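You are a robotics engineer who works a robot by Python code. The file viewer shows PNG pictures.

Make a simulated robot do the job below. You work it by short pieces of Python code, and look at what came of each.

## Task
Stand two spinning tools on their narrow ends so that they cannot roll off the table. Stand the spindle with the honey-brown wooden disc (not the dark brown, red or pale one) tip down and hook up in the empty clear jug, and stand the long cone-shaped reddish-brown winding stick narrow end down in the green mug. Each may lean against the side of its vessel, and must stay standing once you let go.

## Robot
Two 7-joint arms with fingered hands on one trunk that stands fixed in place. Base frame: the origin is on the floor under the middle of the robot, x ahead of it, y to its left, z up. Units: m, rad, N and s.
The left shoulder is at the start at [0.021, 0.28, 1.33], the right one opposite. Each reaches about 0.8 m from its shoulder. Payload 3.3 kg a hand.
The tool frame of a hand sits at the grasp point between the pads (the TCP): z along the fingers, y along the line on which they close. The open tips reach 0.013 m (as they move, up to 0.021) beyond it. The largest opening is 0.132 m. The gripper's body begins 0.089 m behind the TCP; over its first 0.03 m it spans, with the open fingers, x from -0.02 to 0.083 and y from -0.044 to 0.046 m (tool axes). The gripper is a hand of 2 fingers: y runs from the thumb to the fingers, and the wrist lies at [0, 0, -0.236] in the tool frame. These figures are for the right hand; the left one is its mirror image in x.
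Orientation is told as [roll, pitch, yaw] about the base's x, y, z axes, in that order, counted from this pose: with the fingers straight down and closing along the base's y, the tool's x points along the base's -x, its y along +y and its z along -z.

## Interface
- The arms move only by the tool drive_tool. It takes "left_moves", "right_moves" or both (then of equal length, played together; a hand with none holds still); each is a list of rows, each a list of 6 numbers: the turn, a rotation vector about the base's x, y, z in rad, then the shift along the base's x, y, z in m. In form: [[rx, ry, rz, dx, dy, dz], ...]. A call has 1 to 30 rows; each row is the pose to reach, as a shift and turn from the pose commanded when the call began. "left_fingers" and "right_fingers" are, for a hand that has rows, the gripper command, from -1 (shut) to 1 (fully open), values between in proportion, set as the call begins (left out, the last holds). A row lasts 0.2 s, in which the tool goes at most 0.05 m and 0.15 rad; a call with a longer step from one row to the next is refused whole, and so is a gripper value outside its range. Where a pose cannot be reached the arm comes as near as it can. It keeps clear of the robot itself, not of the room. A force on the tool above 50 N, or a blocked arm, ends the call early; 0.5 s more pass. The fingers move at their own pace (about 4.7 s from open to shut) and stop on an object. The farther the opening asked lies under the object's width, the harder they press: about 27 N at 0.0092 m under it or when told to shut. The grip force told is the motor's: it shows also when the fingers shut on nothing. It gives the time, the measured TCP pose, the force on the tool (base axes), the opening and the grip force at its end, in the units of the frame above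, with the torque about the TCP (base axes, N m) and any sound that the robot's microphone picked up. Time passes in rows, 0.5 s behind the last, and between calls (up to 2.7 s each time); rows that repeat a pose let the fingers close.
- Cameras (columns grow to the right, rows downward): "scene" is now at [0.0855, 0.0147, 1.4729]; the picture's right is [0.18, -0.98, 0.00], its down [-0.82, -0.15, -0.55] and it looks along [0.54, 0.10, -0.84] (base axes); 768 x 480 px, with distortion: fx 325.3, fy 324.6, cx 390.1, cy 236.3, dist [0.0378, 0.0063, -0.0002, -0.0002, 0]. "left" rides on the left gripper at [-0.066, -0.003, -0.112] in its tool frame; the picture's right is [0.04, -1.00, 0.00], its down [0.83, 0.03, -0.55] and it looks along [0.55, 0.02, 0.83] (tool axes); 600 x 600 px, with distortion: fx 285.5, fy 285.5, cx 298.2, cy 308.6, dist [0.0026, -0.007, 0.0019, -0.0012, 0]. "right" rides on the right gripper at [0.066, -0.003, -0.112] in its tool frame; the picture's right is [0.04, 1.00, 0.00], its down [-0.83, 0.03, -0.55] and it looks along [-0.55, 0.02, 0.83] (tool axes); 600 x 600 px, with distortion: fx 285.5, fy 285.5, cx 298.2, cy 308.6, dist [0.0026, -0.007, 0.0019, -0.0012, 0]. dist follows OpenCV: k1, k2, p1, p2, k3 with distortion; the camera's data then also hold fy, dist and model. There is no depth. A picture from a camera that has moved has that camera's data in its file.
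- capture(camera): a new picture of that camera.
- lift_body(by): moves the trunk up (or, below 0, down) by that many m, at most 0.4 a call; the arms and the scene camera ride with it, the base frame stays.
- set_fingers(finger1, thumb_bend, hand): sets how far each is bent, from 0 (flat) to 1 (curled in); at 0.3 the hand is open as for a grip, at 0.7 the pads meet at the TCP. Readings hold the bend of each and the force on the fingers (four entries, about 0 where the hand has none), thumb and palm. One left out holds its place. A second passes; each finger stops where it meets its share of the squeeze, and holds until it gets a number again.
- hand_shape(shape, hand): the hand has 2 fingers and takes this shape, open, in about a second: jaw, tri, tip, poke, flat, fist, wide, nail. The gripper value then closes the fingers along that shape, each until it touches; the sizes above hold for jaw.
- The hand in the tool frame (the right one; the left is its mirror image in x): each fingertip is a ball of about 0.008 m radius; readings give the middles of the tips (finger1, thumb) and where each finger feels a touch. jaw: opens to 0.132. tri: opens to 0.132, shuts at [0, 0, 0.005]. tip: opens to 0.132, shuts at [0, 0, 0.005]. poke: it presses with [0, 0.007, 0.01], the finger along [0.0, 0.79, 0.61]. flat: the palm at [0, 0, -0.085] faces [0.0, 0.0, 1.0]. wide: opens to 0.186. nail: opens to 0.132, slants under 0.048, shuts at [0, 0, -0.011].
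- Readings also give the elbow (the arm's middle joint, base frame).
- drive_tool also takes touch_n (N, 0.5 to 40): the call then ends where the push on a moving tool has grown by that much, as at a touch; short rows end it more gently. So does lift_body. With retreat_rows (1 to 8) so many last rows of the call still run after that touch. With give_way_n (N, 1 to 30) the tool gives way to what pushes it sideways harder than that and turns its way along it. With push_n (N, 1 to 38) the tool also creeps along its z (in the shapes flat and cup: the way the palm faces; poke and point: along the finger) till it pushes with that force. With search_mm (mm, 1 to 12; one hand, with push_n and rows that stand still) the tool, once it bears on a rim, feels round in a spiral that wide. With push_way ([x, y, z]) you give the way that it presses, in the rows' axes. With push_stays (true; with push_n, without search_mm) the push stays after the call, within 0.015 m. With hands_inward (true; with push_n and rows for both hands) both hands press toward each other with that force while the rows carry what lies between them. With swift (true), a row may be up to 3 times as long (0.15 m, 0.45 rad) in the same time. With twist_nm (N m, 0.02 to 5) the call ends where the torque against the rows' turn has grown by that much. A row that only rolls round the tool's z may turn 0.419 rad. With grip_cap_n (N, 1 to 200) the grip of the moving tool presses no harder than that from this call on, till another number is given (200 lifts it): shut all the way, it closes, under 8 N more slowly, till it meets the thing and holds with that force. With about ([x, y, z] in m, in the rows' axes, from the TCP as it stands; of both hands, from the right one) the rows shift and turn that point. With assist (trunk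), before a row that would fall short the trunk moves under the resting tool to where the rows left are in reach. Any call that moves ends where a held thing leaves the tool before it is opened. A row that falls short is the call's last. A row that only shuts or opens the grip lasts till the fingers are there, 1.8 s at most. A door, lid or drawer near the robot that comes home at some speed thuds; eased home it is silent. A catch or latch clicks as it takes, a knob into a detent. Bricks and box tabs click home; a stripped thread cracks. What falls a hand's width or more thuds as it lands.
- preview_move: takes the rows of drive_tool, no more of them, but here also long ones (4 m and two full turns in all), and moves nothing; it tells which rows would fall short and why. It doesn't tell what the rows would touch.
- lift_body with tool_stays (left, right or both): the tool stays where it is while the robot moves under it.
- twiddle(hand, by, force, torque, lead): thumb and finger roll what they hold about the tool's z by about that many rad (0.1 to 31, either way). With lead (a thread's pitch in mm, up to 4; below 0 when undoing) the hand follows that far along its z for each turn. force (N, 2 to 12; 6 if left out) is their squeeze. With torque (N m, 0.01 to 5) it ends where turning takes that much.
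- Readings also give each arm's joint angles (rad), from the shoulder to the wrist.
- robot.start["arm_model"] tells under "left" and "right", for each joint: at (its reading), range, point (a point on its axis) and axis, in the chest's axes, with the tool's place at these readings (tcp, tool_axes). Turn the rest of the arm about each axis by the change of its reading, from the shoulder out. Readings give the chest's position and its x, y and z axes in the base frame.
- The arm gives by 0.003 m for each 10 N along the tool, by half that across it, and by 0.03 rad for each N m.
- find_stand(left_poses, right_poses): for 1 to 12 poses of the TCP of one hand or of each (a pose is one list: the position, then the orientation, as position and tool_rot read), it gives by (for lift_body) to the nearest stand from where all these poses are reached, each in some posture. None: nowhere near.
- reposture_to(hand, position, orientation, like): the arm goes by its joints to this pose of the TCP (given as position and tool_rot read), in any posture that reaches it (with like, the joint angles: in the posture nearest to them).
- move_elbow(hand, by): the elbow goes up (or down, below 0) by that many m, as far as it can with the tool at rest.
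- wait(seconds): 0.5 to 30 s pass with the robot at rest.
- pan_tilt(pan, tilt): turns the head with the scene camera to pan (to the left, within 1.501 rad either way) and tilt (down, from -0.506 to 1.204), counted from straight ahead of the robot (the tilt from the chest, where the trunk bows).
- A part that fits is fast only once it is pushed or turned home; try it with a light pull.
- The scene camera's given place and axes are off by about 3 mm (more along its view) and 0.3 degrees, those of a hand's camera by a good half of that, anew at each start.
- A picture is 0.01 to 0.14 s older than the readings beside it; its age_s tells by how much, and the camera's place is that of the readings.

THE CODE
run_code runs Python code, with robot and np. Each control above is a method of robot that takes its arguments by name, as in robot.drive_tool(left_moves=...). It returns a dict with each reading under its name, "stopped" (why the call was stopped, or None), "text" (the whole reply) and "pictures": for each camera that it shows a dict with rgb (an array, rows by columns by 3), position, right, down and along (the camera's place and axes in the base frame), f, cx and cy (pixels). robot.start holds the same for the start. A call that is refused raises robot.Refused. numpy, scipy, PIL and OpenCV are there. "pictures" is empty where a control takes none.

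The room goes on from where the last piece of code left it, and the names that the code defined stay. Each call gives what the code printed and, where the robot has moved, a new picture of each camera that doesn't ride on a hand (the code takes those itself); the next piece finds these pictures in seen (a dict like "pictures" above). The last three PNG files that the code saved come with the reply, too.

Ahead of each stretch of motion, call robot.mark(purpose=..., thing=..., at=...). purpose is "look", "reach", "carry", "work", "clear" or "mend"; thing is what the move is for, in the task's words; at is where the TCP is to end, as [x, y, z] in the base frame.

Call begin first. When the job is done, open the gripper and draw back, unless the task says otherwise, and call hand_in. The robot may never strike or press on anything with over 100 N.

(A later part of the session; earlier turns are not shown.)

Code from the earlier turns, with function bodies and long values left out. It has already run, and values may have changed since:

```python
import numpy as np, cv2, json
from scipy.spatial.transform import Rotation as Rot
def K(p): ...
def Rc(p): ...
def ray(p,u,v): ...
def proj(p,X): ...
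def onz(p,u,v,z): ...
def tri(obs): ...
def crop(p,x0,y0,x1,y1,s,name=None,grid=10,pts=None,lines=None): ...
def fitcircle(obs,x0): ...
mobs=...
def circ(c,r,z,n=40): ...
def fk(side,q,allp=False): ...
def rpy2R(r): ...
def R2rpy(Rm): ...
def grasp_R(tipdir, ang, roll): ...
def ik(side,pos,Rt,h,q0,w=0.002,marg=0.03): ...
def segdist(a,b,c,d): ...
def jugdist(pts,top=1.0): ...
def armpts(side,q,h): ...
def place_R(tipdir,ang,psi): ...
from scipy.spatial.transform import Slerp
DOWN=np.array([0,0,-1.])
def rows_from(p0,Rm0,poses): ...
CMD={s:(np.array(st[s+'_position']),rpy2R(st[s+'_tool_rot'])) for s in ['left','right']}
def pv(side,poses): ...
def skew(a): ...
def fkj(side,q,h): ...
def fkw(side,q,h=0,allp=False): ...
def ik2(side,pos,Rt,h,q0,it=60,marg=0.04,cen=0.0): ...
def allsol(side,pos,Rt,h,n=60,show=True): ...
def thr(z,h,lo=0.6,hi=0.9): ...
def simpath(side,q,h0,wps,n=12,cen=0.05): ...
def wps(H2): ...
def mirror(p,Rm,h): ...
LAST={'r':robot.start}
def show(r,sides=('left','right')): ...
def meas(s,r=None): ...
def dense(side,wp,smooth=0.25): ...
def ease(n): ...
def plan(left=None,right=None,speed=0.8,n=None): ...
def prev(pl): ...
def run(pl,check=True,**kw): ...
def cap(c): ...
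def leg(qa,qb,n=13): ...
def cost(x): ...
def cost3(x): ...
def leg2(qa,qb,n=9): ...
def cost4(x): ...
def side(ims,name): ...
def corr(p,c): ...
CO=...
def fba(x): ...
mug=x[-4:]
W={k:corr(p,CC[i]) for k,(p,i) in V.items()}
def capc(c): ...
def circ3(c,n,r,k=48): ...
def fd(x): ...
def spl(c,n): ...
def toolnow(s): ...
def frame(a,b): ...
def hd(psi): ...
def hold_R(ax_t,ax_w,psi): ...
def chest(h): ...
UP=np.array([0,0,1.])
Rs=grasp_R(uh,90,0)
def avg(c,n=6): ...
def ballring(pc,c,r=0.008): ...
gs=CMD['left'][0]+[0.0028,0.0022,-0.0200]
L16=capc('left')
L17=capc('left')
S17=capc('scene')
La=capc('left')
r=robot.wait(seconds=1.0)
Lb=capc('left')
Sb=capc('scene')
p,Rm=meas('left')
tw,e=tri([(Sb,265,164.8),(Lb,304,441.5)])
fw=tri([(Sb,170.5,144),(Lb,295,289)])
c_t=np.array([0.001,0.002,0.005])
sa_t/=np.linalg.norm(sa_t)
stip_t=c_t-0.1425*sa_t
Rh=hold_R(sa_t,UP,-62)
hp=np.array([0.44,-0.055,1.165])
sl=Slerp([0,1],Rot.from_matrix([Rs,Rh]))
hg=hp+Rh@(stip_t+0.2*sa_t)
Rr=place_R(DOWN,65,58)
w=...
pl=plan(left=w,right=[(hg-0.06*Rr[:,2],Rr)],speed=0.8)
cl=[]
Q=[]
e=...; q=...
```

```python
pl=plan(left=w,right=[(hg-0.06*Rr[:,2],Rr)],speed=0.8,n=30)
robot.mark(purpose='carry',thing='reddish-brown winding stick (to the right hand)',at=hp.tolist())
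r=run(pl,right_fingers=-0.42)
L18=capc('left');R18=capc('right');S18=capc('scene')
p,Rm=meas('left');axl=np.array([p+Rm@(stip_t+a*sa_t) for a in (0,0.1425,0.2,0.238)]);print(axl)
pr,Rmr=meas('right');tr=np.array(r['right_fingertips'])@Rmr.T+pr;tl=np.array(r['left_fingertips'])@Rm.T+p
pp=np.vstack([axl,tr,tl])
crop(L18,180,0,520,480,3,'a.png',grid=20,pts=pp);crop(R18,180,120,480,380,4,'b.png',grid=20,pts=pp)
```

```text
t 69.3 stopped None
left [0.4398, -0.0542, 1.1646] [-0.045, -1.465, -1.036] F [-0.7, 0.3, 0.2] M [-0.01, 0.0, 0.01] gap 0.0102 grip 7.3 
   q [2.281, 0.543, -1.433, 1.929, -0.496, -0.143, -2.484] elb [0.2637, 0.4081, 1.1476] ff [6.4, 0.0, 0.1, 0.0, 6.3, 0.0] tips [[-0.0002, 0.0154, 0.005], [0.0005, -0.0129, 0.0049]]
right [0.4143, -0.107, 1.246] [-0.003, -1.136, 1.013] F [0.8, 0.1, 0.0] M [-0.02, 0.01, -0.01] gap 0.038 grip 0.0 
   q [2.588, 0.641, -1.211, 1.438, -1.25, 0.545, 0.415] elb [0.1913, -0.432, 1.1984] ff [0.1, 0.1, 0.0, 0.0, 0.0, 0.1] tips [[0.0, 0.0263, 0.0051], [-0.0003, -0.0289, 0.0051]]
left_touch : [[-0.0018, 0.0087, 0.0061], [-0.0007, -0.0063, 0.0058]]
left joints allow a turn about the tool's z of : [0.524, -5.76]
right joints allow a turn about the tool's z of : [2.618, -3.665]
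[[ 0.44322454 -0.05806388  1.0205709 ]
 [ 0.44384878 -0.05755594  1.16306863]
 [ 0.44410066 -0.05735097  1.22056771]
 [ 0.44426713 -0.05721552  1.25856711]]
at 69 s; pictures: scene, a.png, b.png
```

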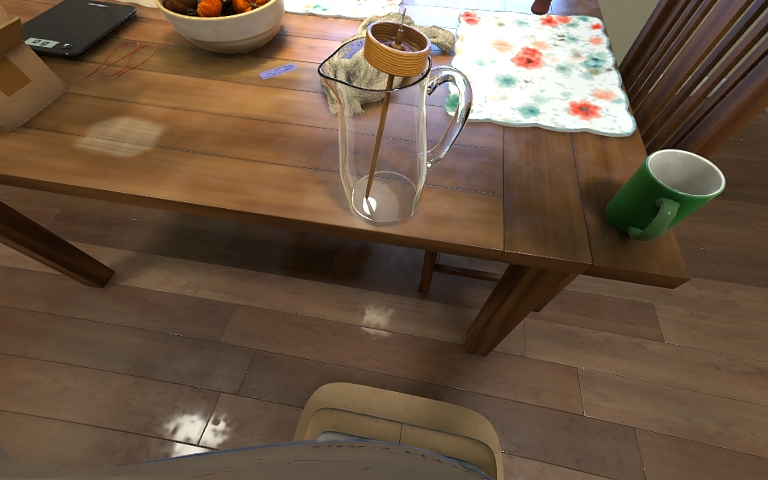

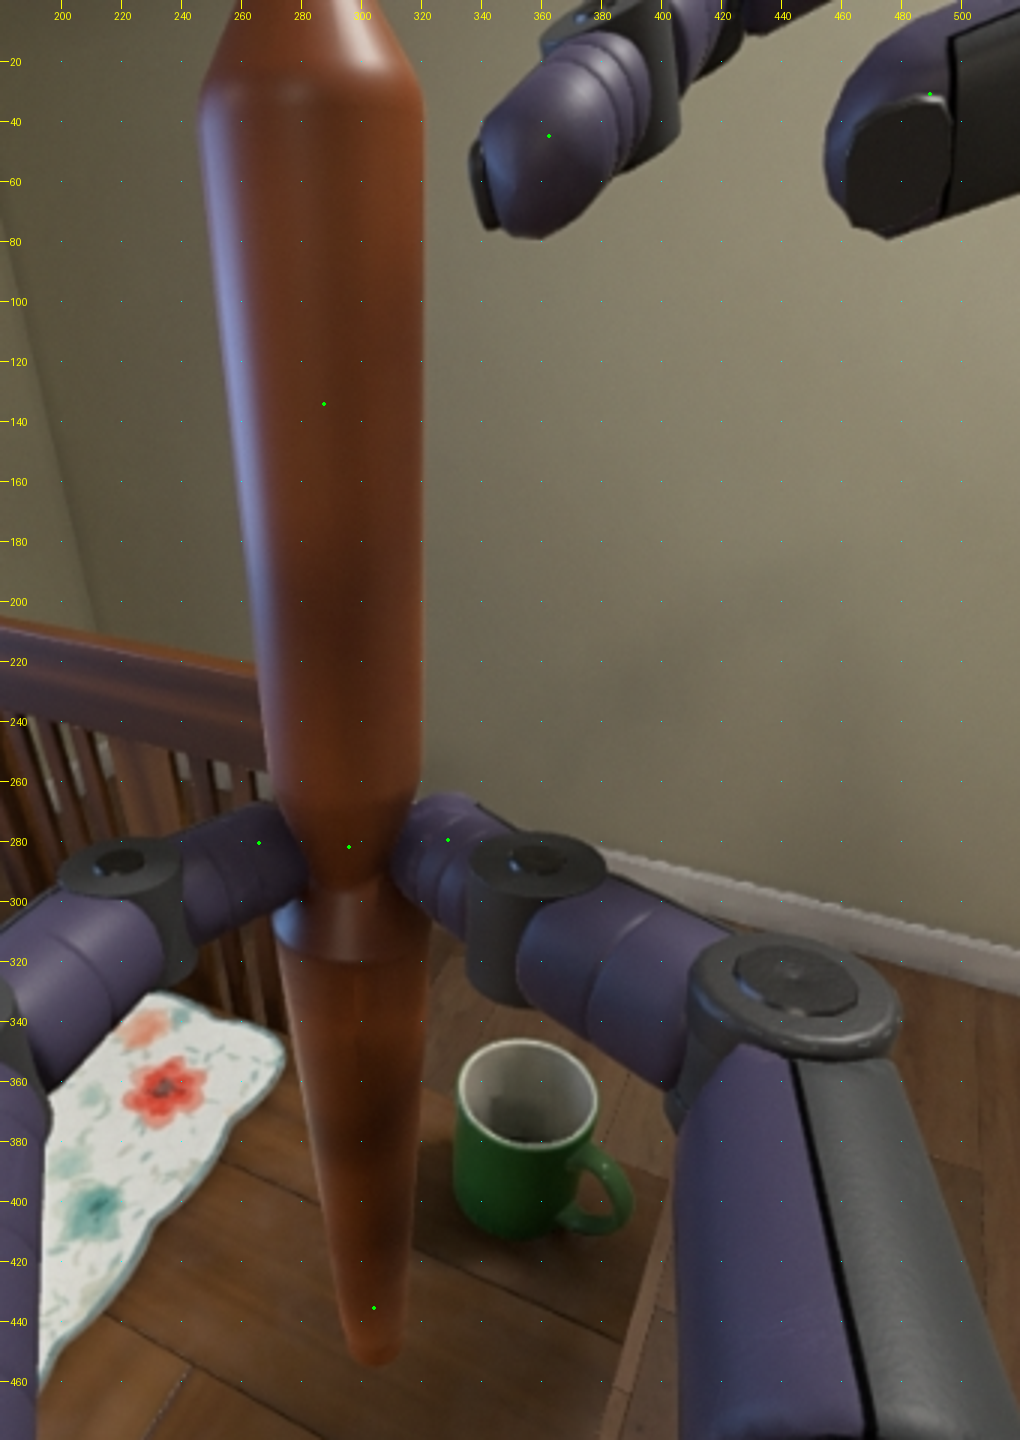

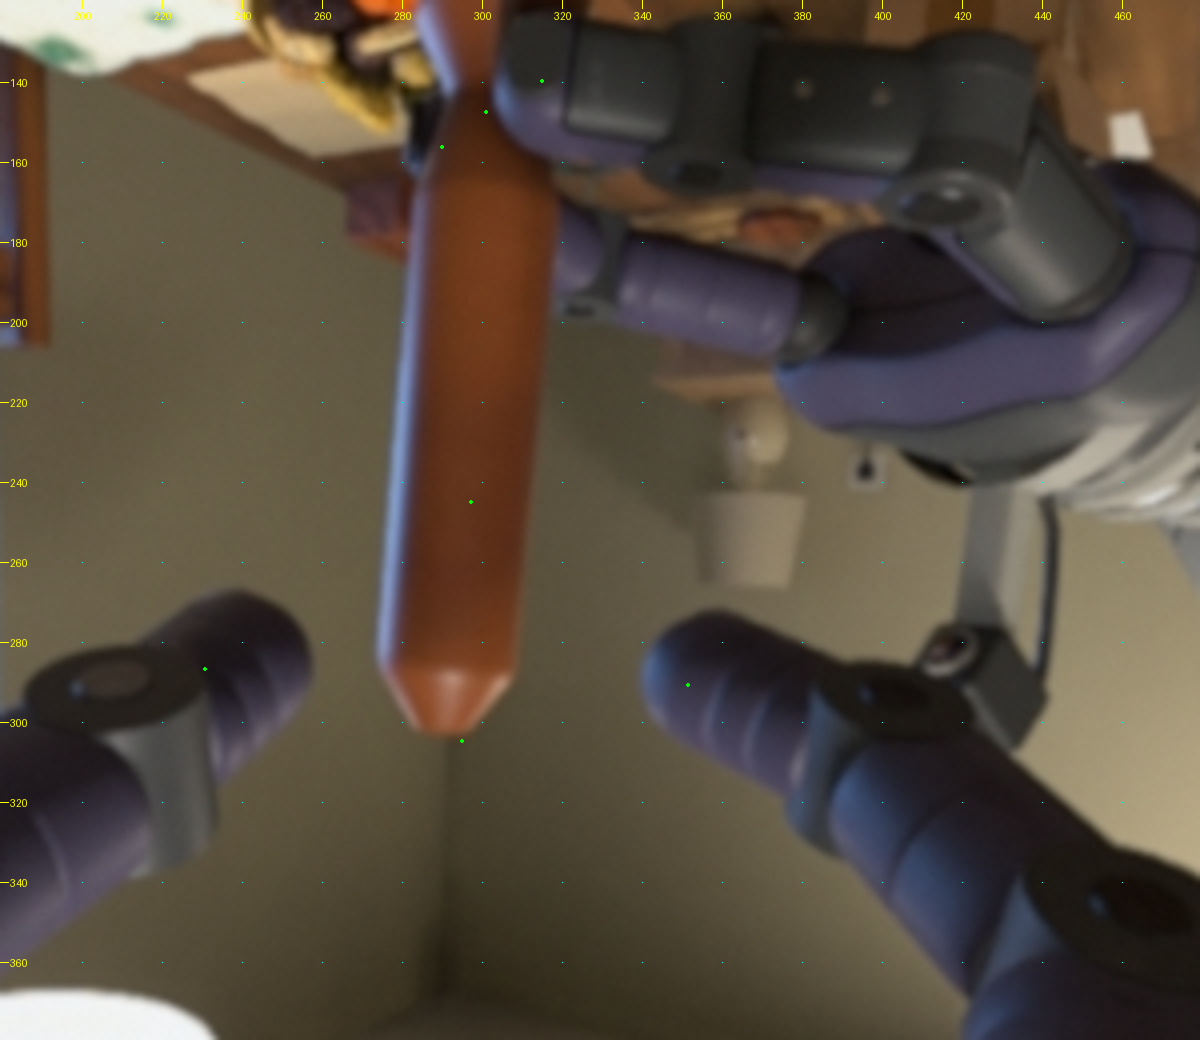

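```python
def plane(p,a,b):
    o,d1=ray(p,*a);_,d2=ray(p,*b);n=np.cross(d1,d2);n/=np.linalg.norm(n);return n,n@o
def axis_at(pls,z):
    A=np.array([a[0] for a in pls]+[UP]);b=np.array([a[1] for a in pls]+[z]);return np.linalg.solve(A,b)
pls=[plane(L18,(283,35),(294.3,255)),plane(R18,(291.3,284),(301,170))]
for z in (1.02,1.163,1.22):print(axis_at(pls,z))
fa,ea=tri([(L18,361,54),(R18,239,285.3)]);fb,eb=tri([(L18,484,47),(R18,358.5,290)]);print(fa,ea,fb,eb,np.linalg.norm(fa-fb));print(tr,(fa+fb)/2,tr.mean(0))
hgp=axis_at(pls,1.22);d=hgp-(fa+fb)/2;gr=CMD['right'][0]+d;print(d,gr)
robot.mark(purpose='reach',thing='reddish-brown winding stick (its handle, from the left hand)',at=gr.tolist())
r=run(plan(right=[(gr,Rr)],speed=0.3),right_fingers=-0.47)
L19=capc('left');R19=capc('right')
crop(L19,200,40,400,330,5,'a.png',grid=10);crop(R19,200,130,400,390,5,'b.png',grid=10)
```

```text
[ 0.4391517  -0.04943593  1.02      ]
[ 0.4432642  -0.05643655  1.163     ]
[ 0.44490344 -0.05922701  1.22      ]
[ 0.44016812 -0.11433349  1.24232134] [[0.6, -3.9], [-0.2, -2.6]] [ 0.39405285 -0.08237066  1.24193866] [[4.7, -9.0], [-0.9, -3.9]] 0.0561104922406296
[[ 0.39448575 -0.08910205  1.24381852]
 [ 0.44130592 -0.11834047  1.24416037]] [ 0.41711048 -0.09835208  1.24213   ] [ 0.41789583 -0.10372126  1.24398944]
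[ 0.02779296  0.03912507 -0.02213   ] [ 0.4430274  -0.06534682  1.22420152]
t 70.9 stopped None
right [0.4436, -0.0661, 1.2235] [-0.003, -1.136, 1.013] F [-0.6, -0.6, -0.3] M [0.0, -0.02, 0.0] gap 0.0351 grip 0.0 
   q [2.501, 0.562, -1.218, 1.45, -1.168, 0.44, 0.447] elb [0.2184, -0.4137, 1.1924] ff [0.0, 0.0, 0.0, 0.0, 0.1, 0.1] tips [[0.0, 0.0251, 0.0056], [0.0007, -0.0261, 0.0047]]
left_touch : [[-0.0018, 0.0089, 0.0062], [-0.001, -0.0067, 0.0062]]
right joints allow a turn about the tool's z of : [2.618, -3.84]
at 71 s; pictures: scene, a.png, b.png
```

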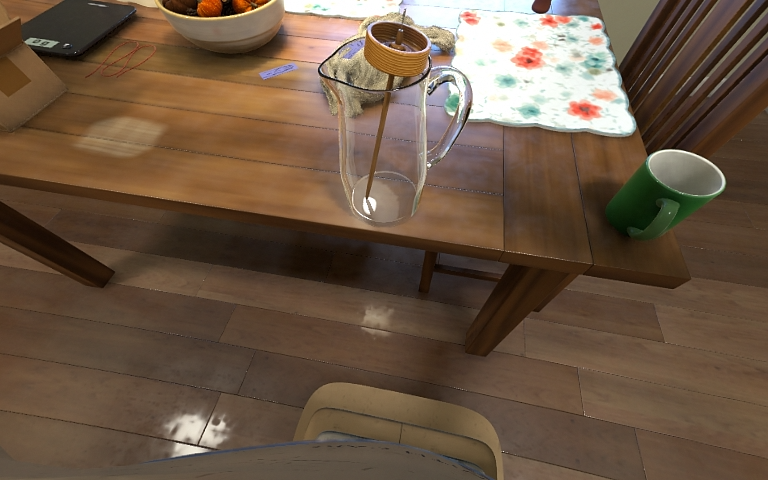

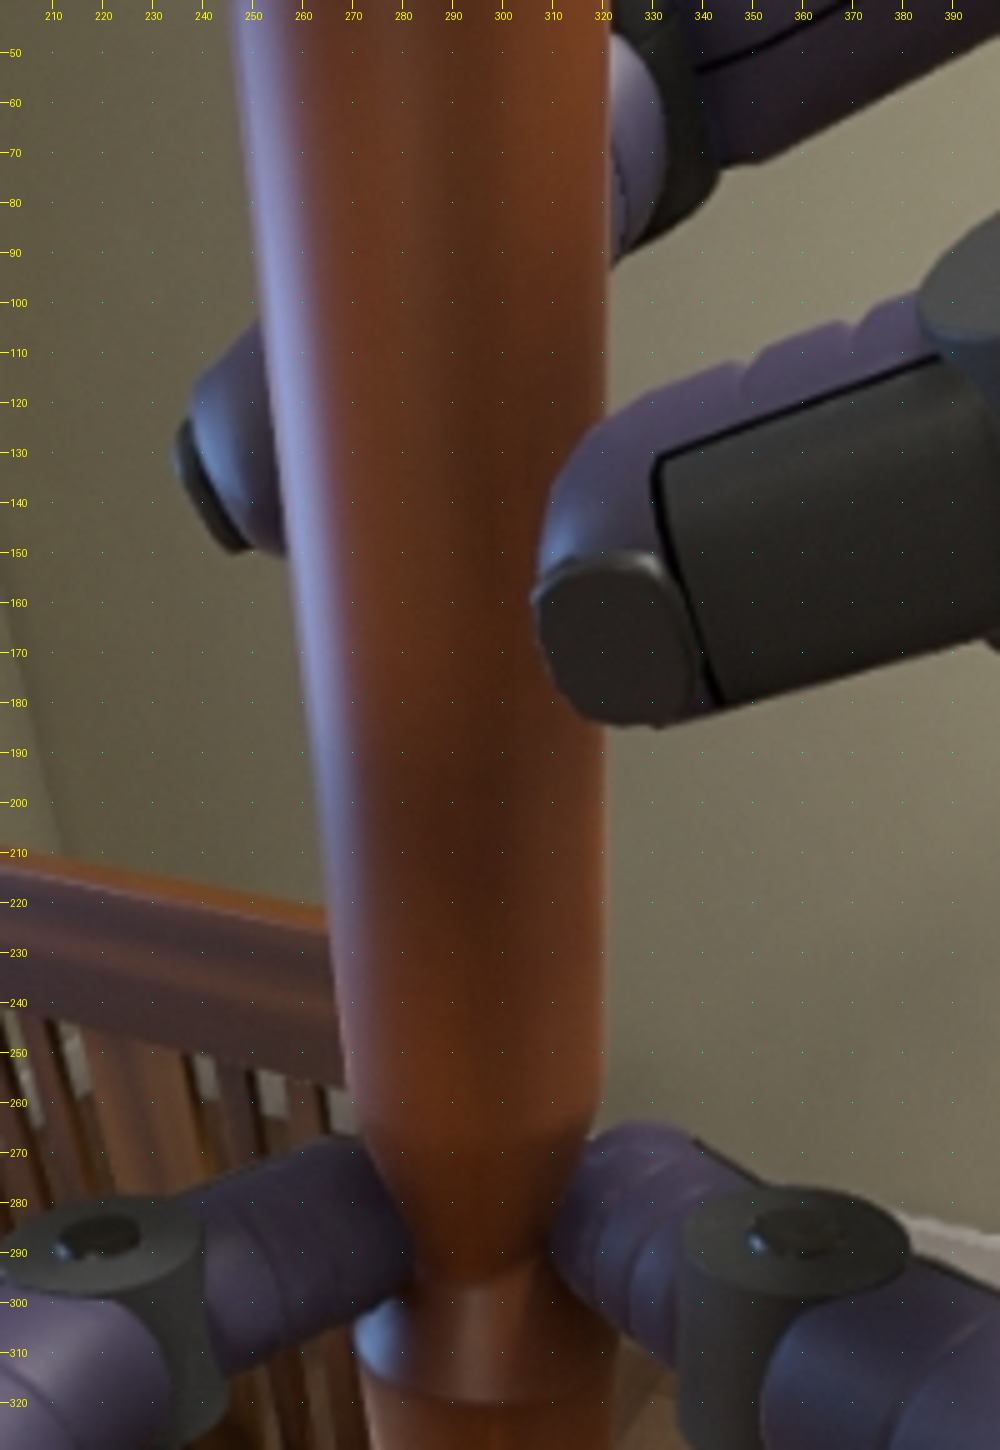

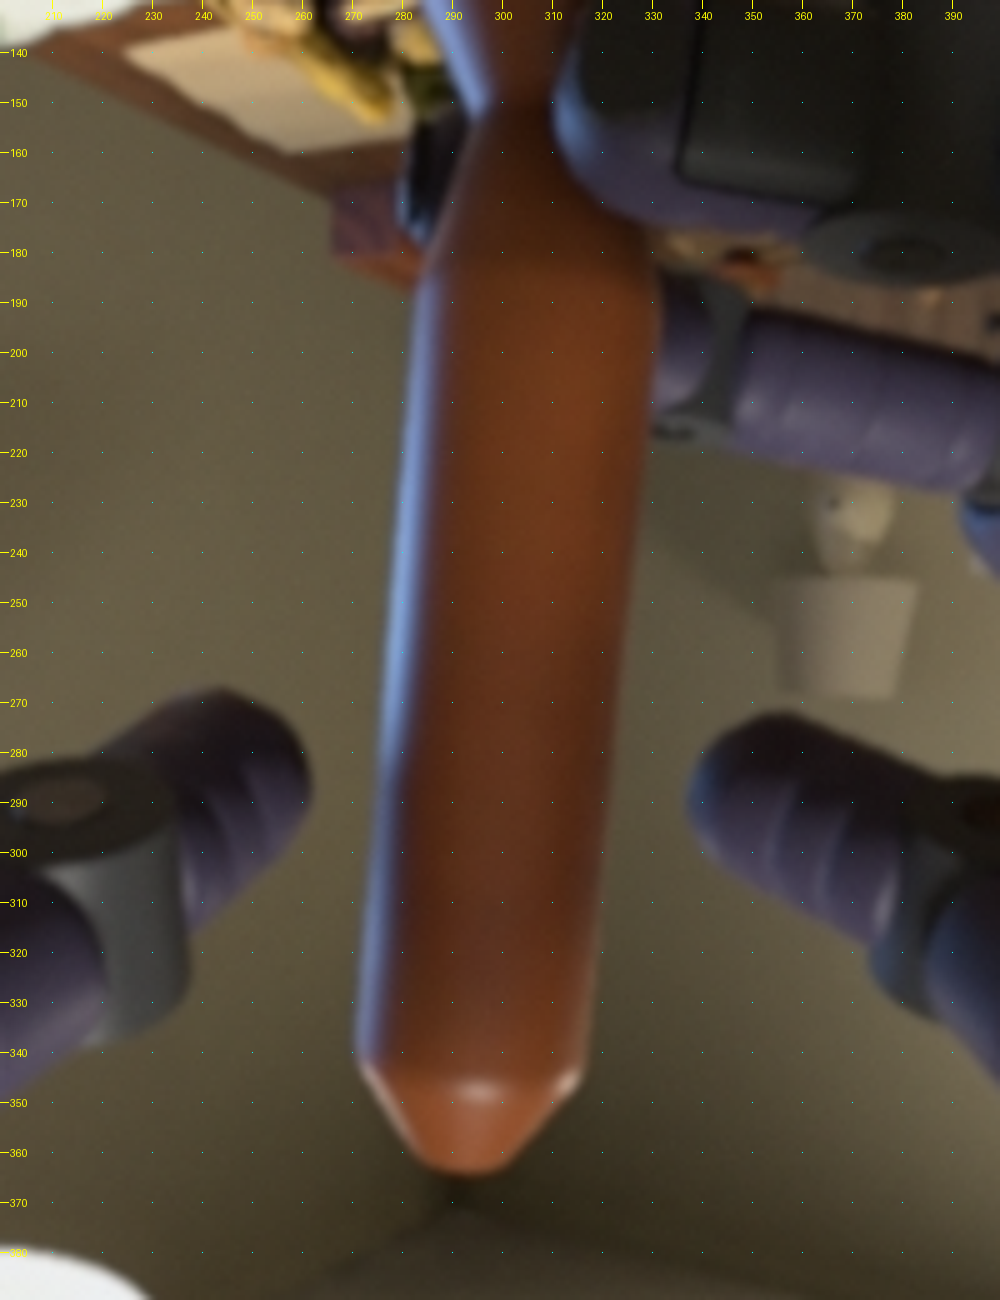

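```python
pls=[plane(L19,(283.5,45),(294.4,250)),plane(R19,(294,338),(307.7,195))]
fa,ea=tri([(L19,257,127),(R19,244,285)]);fb,eb=tri([(L19,335.5,150),(R19,355,290)]);print(fa,ea,fb,eb,np.linalg.norm(fa-fb))
m=(fa+fb)/2;d=axis_at(pls,m[2])-m;print(d,Rr.T@d)
gr2=gr+np.clip(d,-0.0015,0.0015)+0.0004*Rr[:,2]
r=run({'right':[(gr2,Rr)]*10},right_fingers=-1,grip_cap_n=7.5)
if min(r['right_finger forces'][0],r['right_finger forces'][4])<4: r=robot.wait(seconds=1.0)
show(r)
L20=capc('left');R20=capc('right')
side([crop(L20,200,40,400,470,3,grid=20),crop(R20,200,60,400,390,4,grid=20)],'a.png')
```

```text
[ 0.46717818 -0.07507404  1.22197079] [[-0.2, -3.2], [0.3, -2.2]] [ 0.42298161 -0.04691293  1.22188655] [[-0.3, -6.5], [0.9, -3.1]] 0.05240603763731213
[ 0.00042566 -0.00045459  0.        ] [ 0.0000676  -0.00060187 -0.00014496]
t 73.9 stopped None
right [0.4441, -0.0665, 1.2232] [-0.001, -1.136, 1.013] F [0.8, 0.0, -0.2] M [0.02, 0.0, -0.02] gap 0.0186 grip 7.4 
   q [2.499, 0.562, -1.218, 1.452, -1.168, 0.44, 0.445] elb [0.2184, -0.4137, 1.1924] ff [6.7, 0.1, 0.0, 0.1, 6.6, 0.0] tips [[0.0, 0.0167, 0.0052], [0.0, -0.0164, 0.0045]]
left_mean force : [0.12, -0.22, -0.28]
left_touch : [[0.0001, 0.0091, 0.0058], [-0.0008, -0.0071, 0.0045]]
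right_mean force : [-0.07, 0.19, -0.17]
right_touch : [[-0.0005, 0.0104, 0.005], [0.0004, -0.01, 0.0045]]
right joints allow a turn about the tool's z of : [2.618, -3.84]
t 73.9 stopped None
left [0.4408, -0.0546, 1.1654] [-0.041, -1.464, -1.042] F [0.4, -0.2, 0.5] M [0.04, 0.04, 0.0] gap 0.0118 grip 6.7 
   q [2.283, 0.539, -1.433, 1.923, -0.496, -0.141, -2.484] elb [0.2637, 0.4081, 1.1476] ff [6.6, 0.0, 0.0, 0.0, 6.4, 0.1] tips [[-0.0002, 0.0154, 0.005], [0.0005, -0.0129, 0.0049]]
right [0.4441, -0.0665, 1.2232] [-0.001, -1.136, 1.013] F [0.8, 0.0, -0.2] M [0.02, 0.0, -0.02] gap 0.0186 grip 7.4 
   q [2.499, 0.562, -1.218, 1.452, -1.168, 0.44, 0.445] elb [0.2184, -0.4137, 1.1924] ff [6.7, 0.1, 0.0, 0.1, 6.6, 0.0] tips [[0.0, 0.0167, 0.0052], [0.0, -0.0164, 0.0045]]
left_mean force : [0.12, -0.22, -0.28]
left_touch : [[0.0001, 0.0091, 0.0058], [-0.0008, -0.0071, 0.0045]]
right_mean force : [-0.07, 0.19, -0.17]
right_touch : [[-0.0005, 0.0104, 0.005], [0.0004, -0.01, 0.0045]]
right joints allow a turn about the tool's z of : [2.618, -3.84]
at 74 s; pictures: scene, a.png
```

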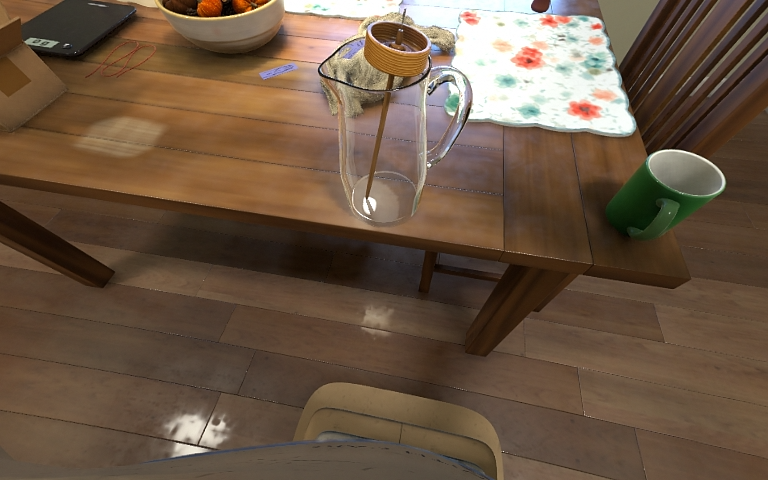

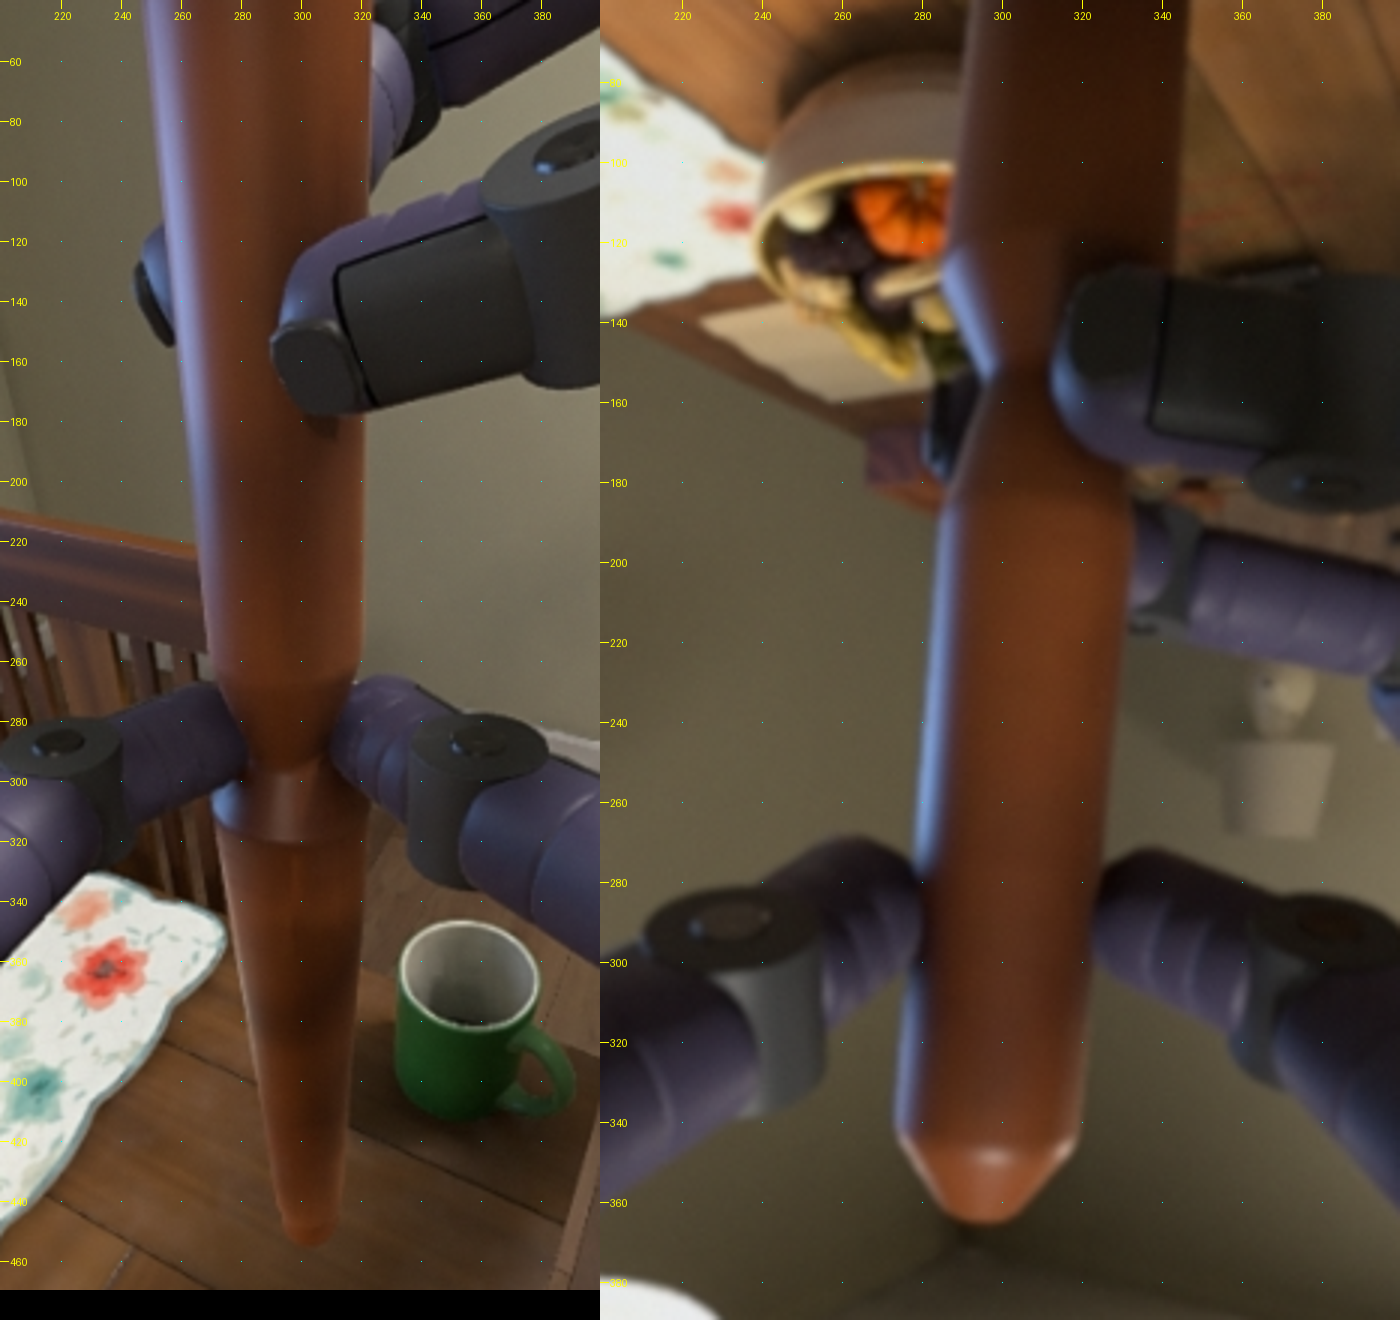

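```python
lb=hp-0.10*hd(-62)+[0,0,0.01]
robot.mark(purpose='clear',thing='reddish-brown winding stick (left hand lets go)',at=lb.tolist())
r=run({'left':[CMD['left']]*4},check=False,left_fingers=-0.725);show(r,('right',))
L21=capc('left');R21=capc('right')
side([crop(L21,200,40,400,470,3,grid=20),crop(R21,200,60,400,390,4,grid=20)],'a.png')
```

```text
t 75.3 stopped None
left [0.4408, -0.0545, 1.1655] [-0.043, -1.464, -1.038] F [0.2, 0.0, 0.2] M [0.0, 0.01, 0.02] gap 0.0183 grip 0.0 
   q [2.283, 0.541, -1.431, 1.923, -0.496, -0.141, -2.484] elb [0.2637, 0.4081, 1.1476] ff [0.0, 0.0, 0.0, 0.0, 0.1, 0.0] tips [[-0.0001, 0.0173, 0.0047], [0.0002, -0.0171, 0.0047]]
left_mean force : [-0.02, 0.03, -0.22]
right_mean force : [0.26, 0.3, 0.09]
right_touch : [[-0.0001, 0.0111, 0.0048], [0.0004, -0.0097, 0.0033]]
left joints allow a turn about the tool's z of : [0.524, -5.76]
t 75.3 stopped None
right [0.444, -0.0666, 1.2232] [-0.003, -1.136, 1.013] F [0.5, -0.3, 0.7] M [0.0, -0.04, 0.02] gap 0.0186 grip 7.3 
   q [2.499, 0.562, -1.218, 1.452, -1.168, 0.44, 0.445] elb [0.2184, -0.4137, 1.1924] ff [6.6, 0.0, 0.1, 0.0, 6.6, 0.0] tips [[0.0, 0.0167, 0.0052], [0.0, -0.0164, 0.0045]]
left_mean force : [-0.02, 0.03, -0.22]
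right_mean force : [0.26, 0.3, 0.09]
right_touch : [[-0.0001, 0.0111, 0.0048], [0.0004, -0.0097, 0.0033]]
left joints allow a turn about the tool's z of : [0.524, -5.76]
at 75 s; pictures: scene, a.png
```

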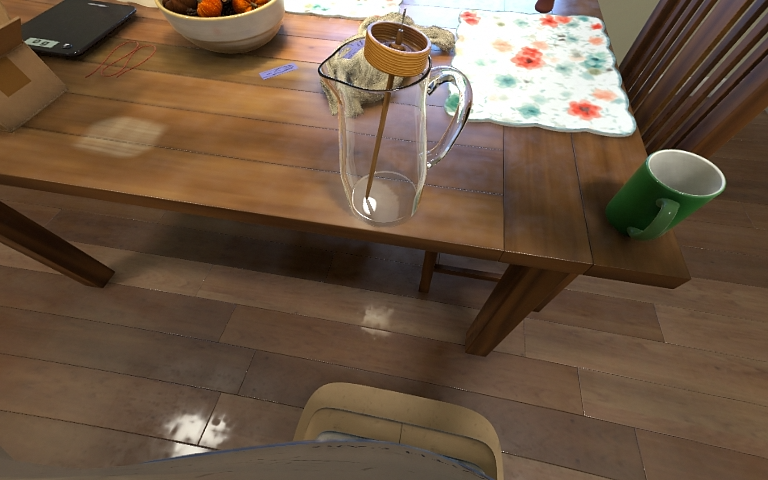

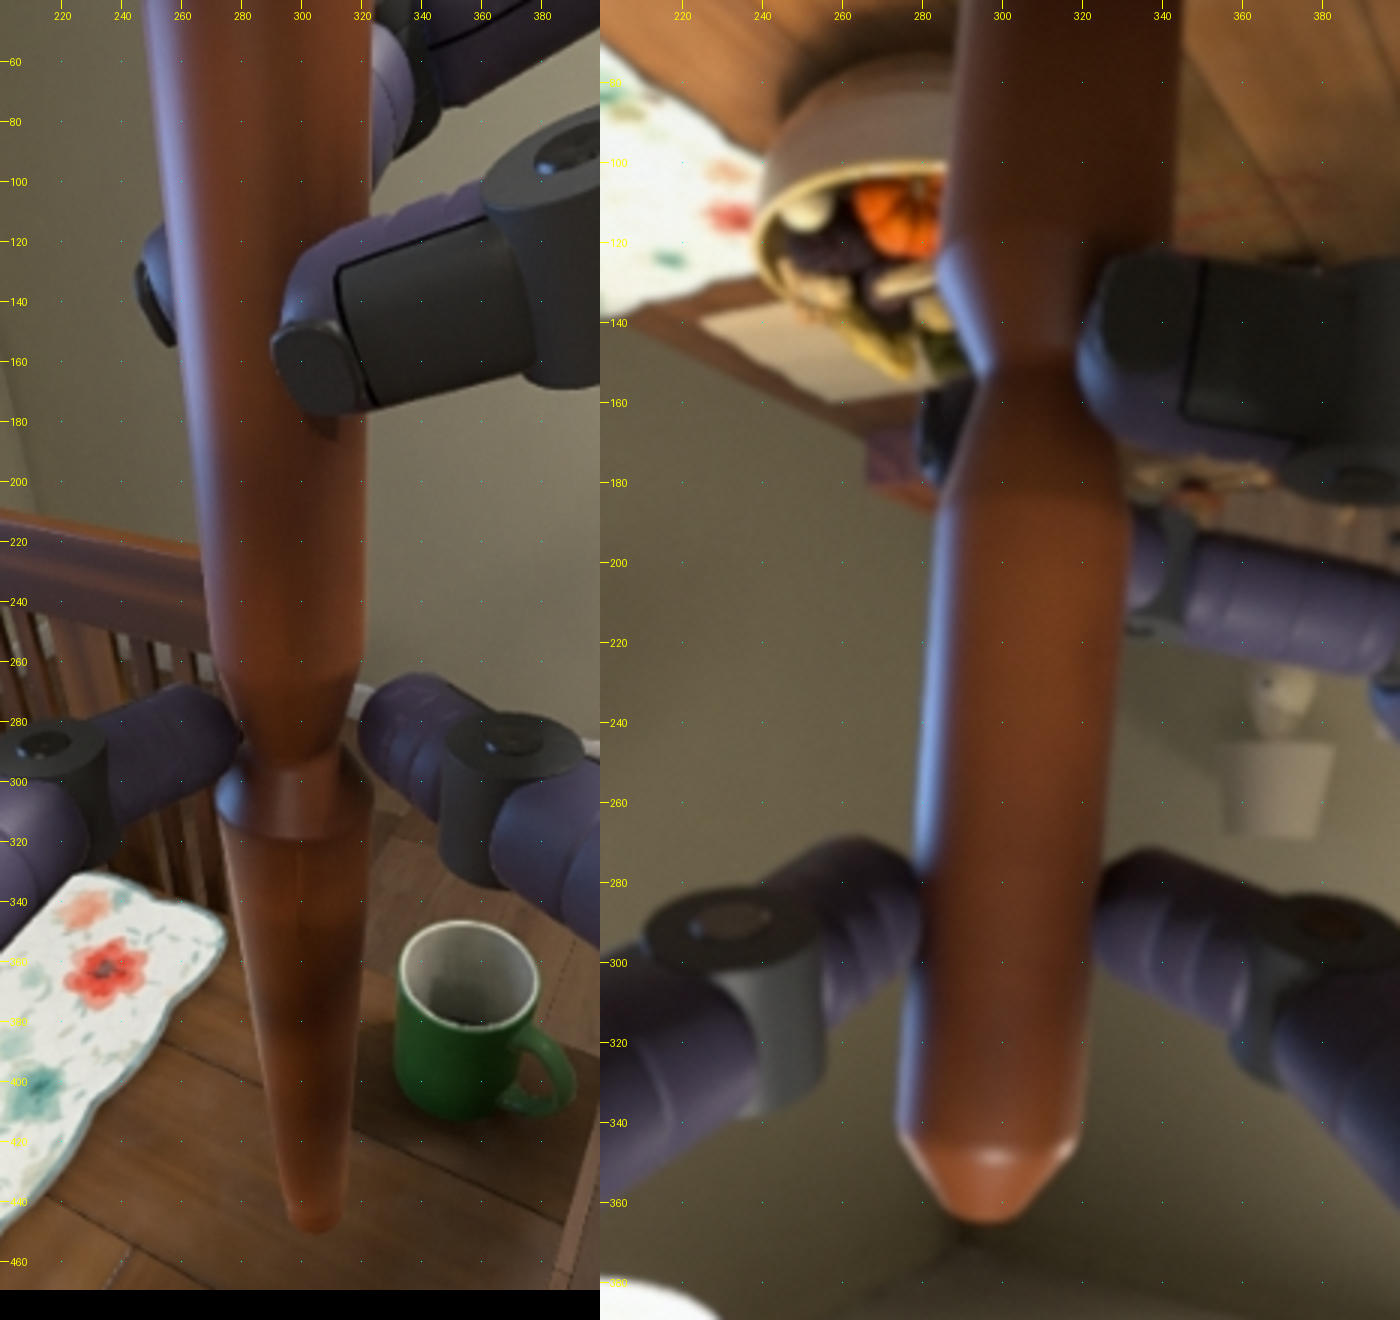

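```python
S21=capc('scene')
pls=[plane(L21,(285.7,45),(304.5,440)),plane(R21,(296.5,338),(316.3,65))]
a0,a1=axis_at(pls,1.02),axis_at(pls,1.222);ax=(a1-a0)/np.linalg.norm(a1-a0);print(a0,a1,ax)
pr,Rmr=CMD['right'];ra_t=Rmr.T@ax;rc_t=np.array([0,0,0.0047]);GL=0.2015;rtip_t=rc_t-GL*ra_t;print(pr+Rmr@rtip_t,proj(S21,pr+Rmr@rtip_t))
mobs2=[(W['S'],mobs[0][1]),(W['S2'],CO['mug'][2][1]),(L21,[(333,362),(338,352),(353,347),(369,352),(378.3,367),(373,377),(358,381.3),(341,375.5)])]
mug2,e=fitcircle(mobs2,mug);print(mug2,e)
psm=48;Rm0=hold_R(ra_t,UP,psm);tip0=np.r_[mug2[:2],0.768]-0.014*hd(psm)
ov=tip0+[0,0,0.115]-Rm0@rtip_t;print(ov)
plr=plan(right=[(ov+[0,0.03,0.05],Rm0),(ov,Rm0)],speed=0.45)['right'];pll=plan(left=[(lb,Rh)],speed=0.45)['left']
plr=[CMD['right']]*4+plr;pll=pll+[pll[-1]]*(len(plr)-len(pll));pl={'left':pll,'right':plr};print(len(plr),prev(pl))
Rl=Rot.from_rotvec(np.cross(UP,hd(psm))*np.radians(24)).as_matrix()@Rm0
print(pv('right',[(ov,Rm0),(tip0-Rm0@rtip_t,Rm0),(tip0-Rl@rtip_t,Rl),(tip0-Rl@rtip_t-0.1*Rl[:,2],Rl)])['text'])
simpath('right',np.array(LAST['r']['right_joint angles']),0,[('ov',ov,Rm0,0),('in',tip0-Rm0@rtip_t,Rm0,0),('lean',tip0-Rl@rtip_t,Rl,0)])
```

```text
[ 0.44135021 -0.05557023  1.02      ] [ 0.44519306 -0.06193585  1.222     ] [ 0.01901115 -0.03149163  0.9993232 ]
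[ 0.44207169 -0.05553602  1.02068255] [[544.52678702   7.7585419 ]]
[ 0.4615002  -0.27987776  0.85415067  0.03746685] [ 0.0001 -0.001  -0.0005  0.0001 -0.0003 -0.0006 -0.0004 -0.0002  0.0009  0.001   0.0006  0.001   0.0007  0.0001  0.0003 -0.0004 -0.0002  0.     -0.0001
  0.0003  0.0004  0.0005  0.0004  0.0001  0.0004  0.      0.0001  0.0001  0.0005  0.001   0.0004  0.0002 -0.001  -0.0024 -0.002 ]
[ 0.44930426 -0.29342272  1.08655581]
19 every row is in reach
left fingertips at the last pose, as now bent (base frame): [[0.41, 0.037, 1.174], [0.38, 0.021, 1.174]]
right fingertips at the last pose, as now bent (base frame): [[0.439, -0.281, 1.084], [0.463, -0.303, 1.085]]
every row is in reach
right fingertips at the last pose, as now bent (base frame): [[0.451, -0.268, 1.028], [0.475, -0.29, 1.03]]
   ov turn 0.16 err 0.0 0.0 [ 2.29  1.28 -1.29  1.86 -1.13  0.51  0.16] elb [ 0.13 -0.55  1.07] jug 0.316
   in turn 0.0 err 0.0 0.0 [ 1.93  1.5  -1.33  2.11 -0.81  0.35  0.08] elb [ 0.09 -0.57  1.02] jug 0.382
   lean turn 0.42 err 0.0 0.0 [ 2.19  0.88 -1.51  1.71 -1.25  0.33  0.14] elb [ 0.23 -0.49  1.1 ] jug 0.303
at 75 s; pictures: scene
```

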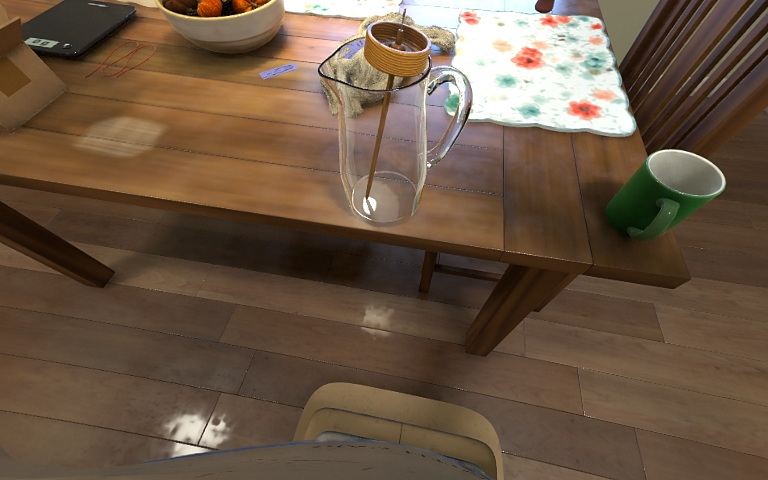

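```python
lb=hp-0.17*hd(-62)+[0,0,0.02]
pll=plan(left=[(lb,Rh)],speed=0.45)['left'];pll=pll+[pll[-1]]*(len(plr)-len(pll));pl={'left':pll,'right':plr}
robot.mark(purpose='carry',thing='reddish-brown winding stick into the green mug',at=(tip0-Rl@rtip_t).tolist())
r=run(pl,left_fingers=1)
L22=capc('left');R22=capc('right');S22=capc('scene')
pr,Rmr=CMD['right'];ln=[np.array([pr+Rmr@rtip_t,pr+Rmr@(rtip_t+0.12*ra_t)]),circ(mug2,mug2[3],mug2[2])]
c=proj(L22,[mug2[:3]])[0].astype(int)
side([crop(L22,c[0]-50,c[1]-130,c[0]+50,c[1]+60,5,lines=ln),crop(S22,598,40,768,250,5,lines=ln)],'a.png');crop(R22,200,0,400,390,3,'b.png',grid=20)
```

```text
t 79.5 stopped None
left [0.3611, 0.0957, 1.1863] [-0.042, -1.464, -1.04] F [-0.1, -0.5, 0.1] M [-0.01, 0.01, 0.0] gap 0.1313 grip 0.0 
   q [2.407, 1.089, -1.288, 2.234, -0.599, 0.188, -2.353] elb [0.1596, 0.526, 1.1075] ff [0.0, 0.0, 0.0, 0.1, 0.0, 0.1] tips [[-0.0001, 0.0736, 0.0045], [-0.0003, -0.0736, 0.0052]]
right [0.4481, -0.295, 1.086] [-0.088, -1.119, 0.935] F [0.7, 0.4, -0.1] M [-0.02, 0.04, -0.01] gap 0.0186 grip 7.2 
   q [2.269, 1.286, -1.23, 1.852, -1.171, 0.515, 0.143] elb [0.1308, -0.5538, 1.0621] ff [6.5, 0.1, 0.1, 0.0, 6.5, 0.1] tips [[0.0, 0.0167, 0.0052], [0.0, -0.0164, 0.0045]]
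right_touch : [[0.0006, 0.0113, 0.0047], [0.0002, -0.0101, 0.0043]]
left joints allow a turn about the tool's z of : [0.524, -5.411]
right joints allow a turn about the tool's z of : [2.793, -3.142]
at 80 s; pictures: scene, a.png, b.png
```

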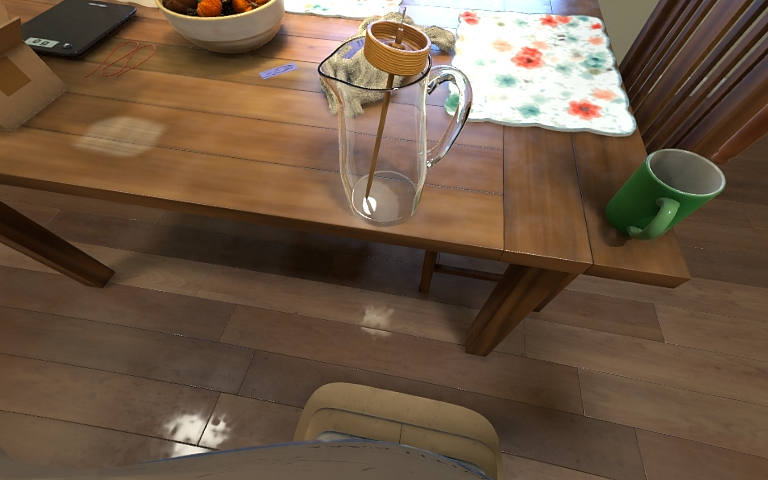

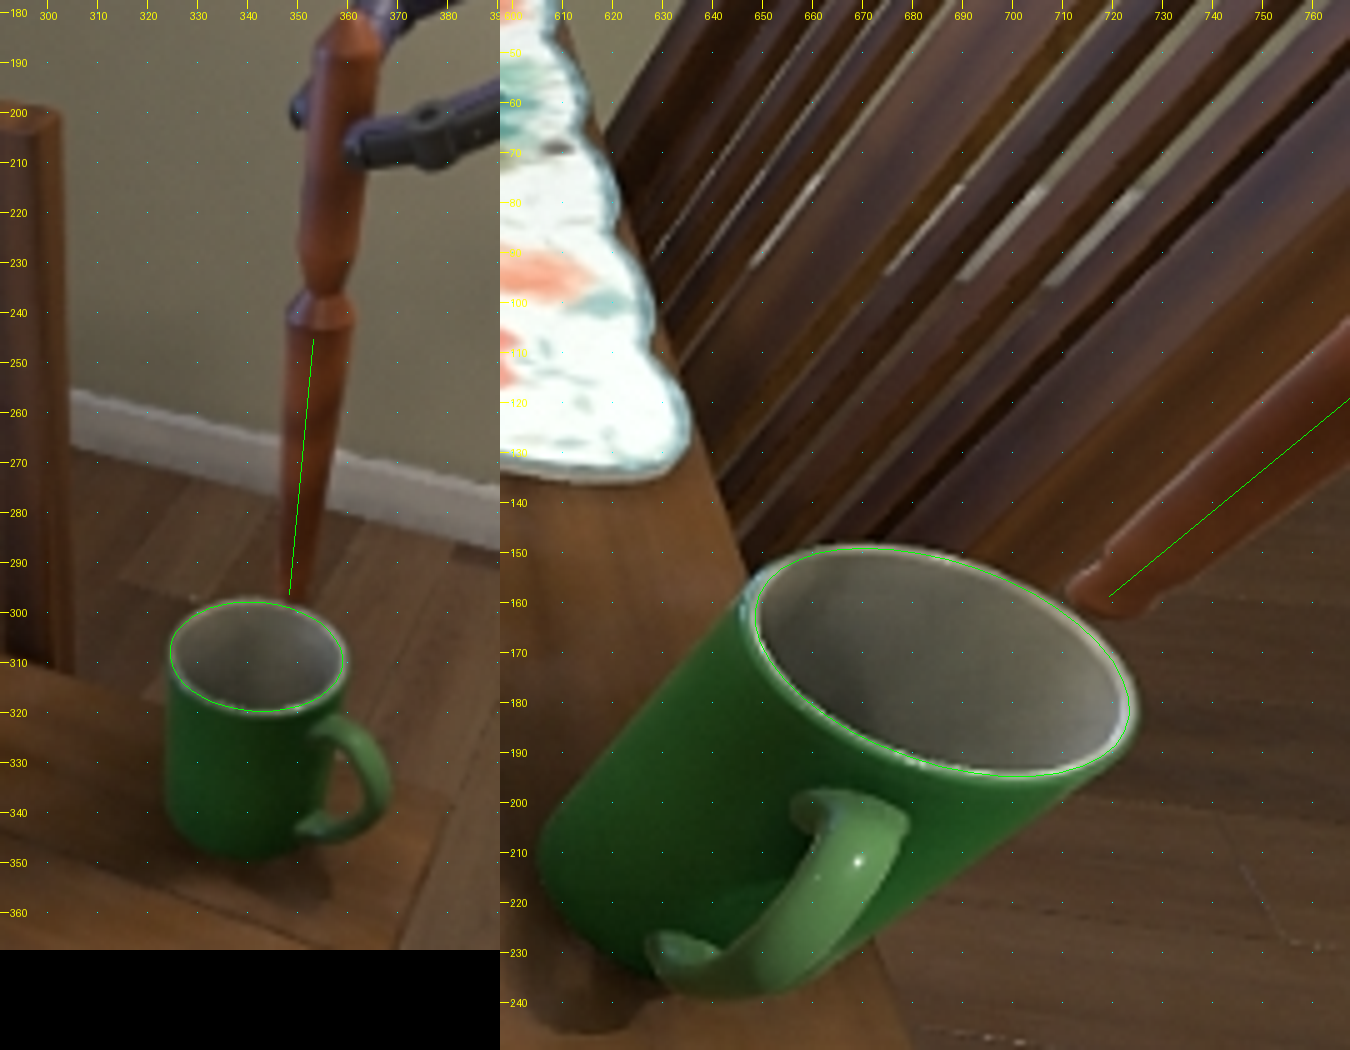

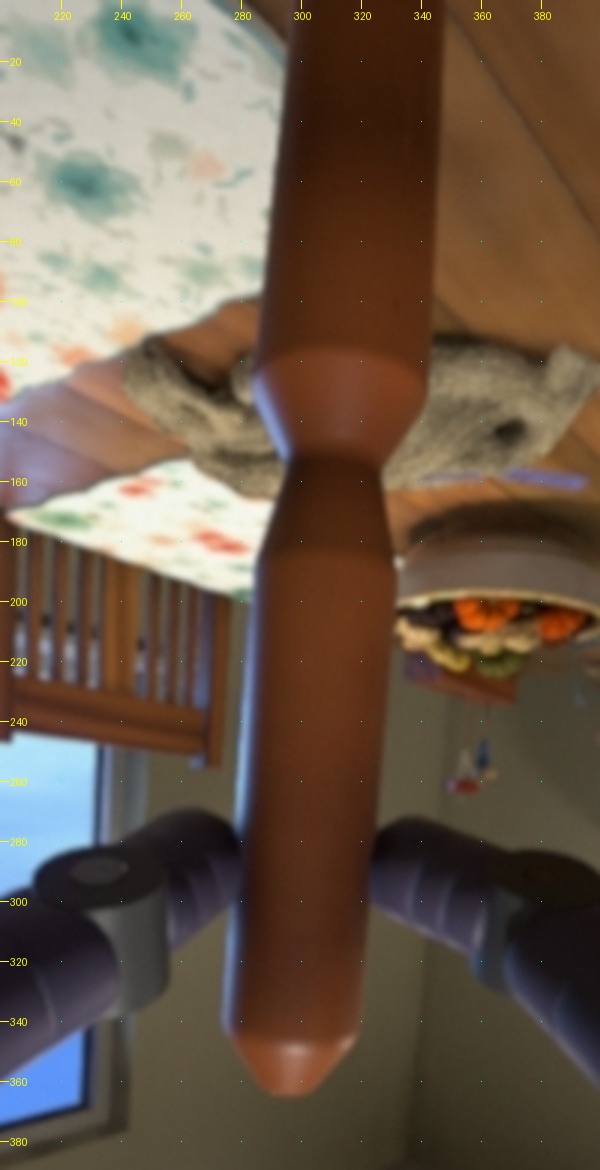

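```python
def leanR(d): return Rot.from_rotvec(np.cross(UP,hd(psm))*np.radians(d)).as_matrix()@Rm0
R9=leanR(9);tip1=np.r_[mug2[:2],0.779]-0.0165*hd(psm);p1=tip1-R9@rtip_t
r=run(plan(right=[(p1,R9)],speed=0.35))
dz=np.cumsum([0.002,0.002]+[0.001]*16)
r=run({'right':[(p1-[0,0,d],R9) for d in dz]},touch_n=1.5)
L23=capc('left');R23=capc('right');S23=capc('scene')
pr,Rmr=meas('right');print('tip',pr+Rmr@rtip_t);ln=[np.array([pr+Rmr@rtip_t,pr+Rmr@(rtip_t+0.18*ra_t)]),circ(mug2,mug2[3],mug2[2])]
side([crop(L23,c[0]-50,c[1]-100,c[0]+50,c[1]+60,5,lines=ln),crop(S23,598,40,768,250,4,lines=ln),crop(R23,220,0,380,390,2,grid=20)],'a.png')
```

```text
t 82.3 stopped None
right [0.4685, -0.2748, 0.9812] [-0.054, -0.961, 0.902] F [0.3, -0.6, -0.7] M [-0.01, -0.01, 0.01] gap 0.0186 grip 7.9 
   q [2.122, 1.271, -1.37, 1.983, -1.066, 0.361, 0.143] elb [0.1466, -0.5515, 1.0482] ff [6.5, 0.1, 0.0, 0.0, 6.5, 0.0] tips [[0.0, 0.0167, 0.0052], [0.0, -0.0164, 0.0045]]
right_touch : [[0.0, 0.011, 0.0047], [0.0006, -0.01, 0.0037]]
right joints allow a turn about the tool's z of : [2.793, -3.142]
t 85.3 stopped stopped in row 12 (right hand): the force on the tool changed by as much as was asked; the commanded pose now lies on the row's line, as far along as the tool got
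right [0.4686, -0.2744, 0.9708] [-0.054, -0.961, 0.902] F [-0.2, 0.4, 2.1] M [0.03, 0.02, 0.02] gap 0.0186 grip 7.4 
   q [2.091, 1.286, -1.375, 2.004, -1.037, 0.34, 0.136] elb [0.145, -0.5497, 1.0438] ff [6.8, 0.0, 0.0, 0.1, 6.8, 0.0] tips [[0.0, 0.0167, 0.0052], [0.0, -0.0164, 0.0045]]
right_touch : [[-0.0002, 0.0112, 0.0049], [-0.0002, -0.0098, 0.0037]]
right joints allow a turn about the tool's z of : [2.793, -3.142]
stopped in row 12 (right hand) : the force on the tool changed by as much as was asked; the commanded pose now lies on the row's line, as far along as the tool got
tip [ 0.45035098 -0.29492559  0.7690613 ]
at 85 s; pictures: scene, a.png
```

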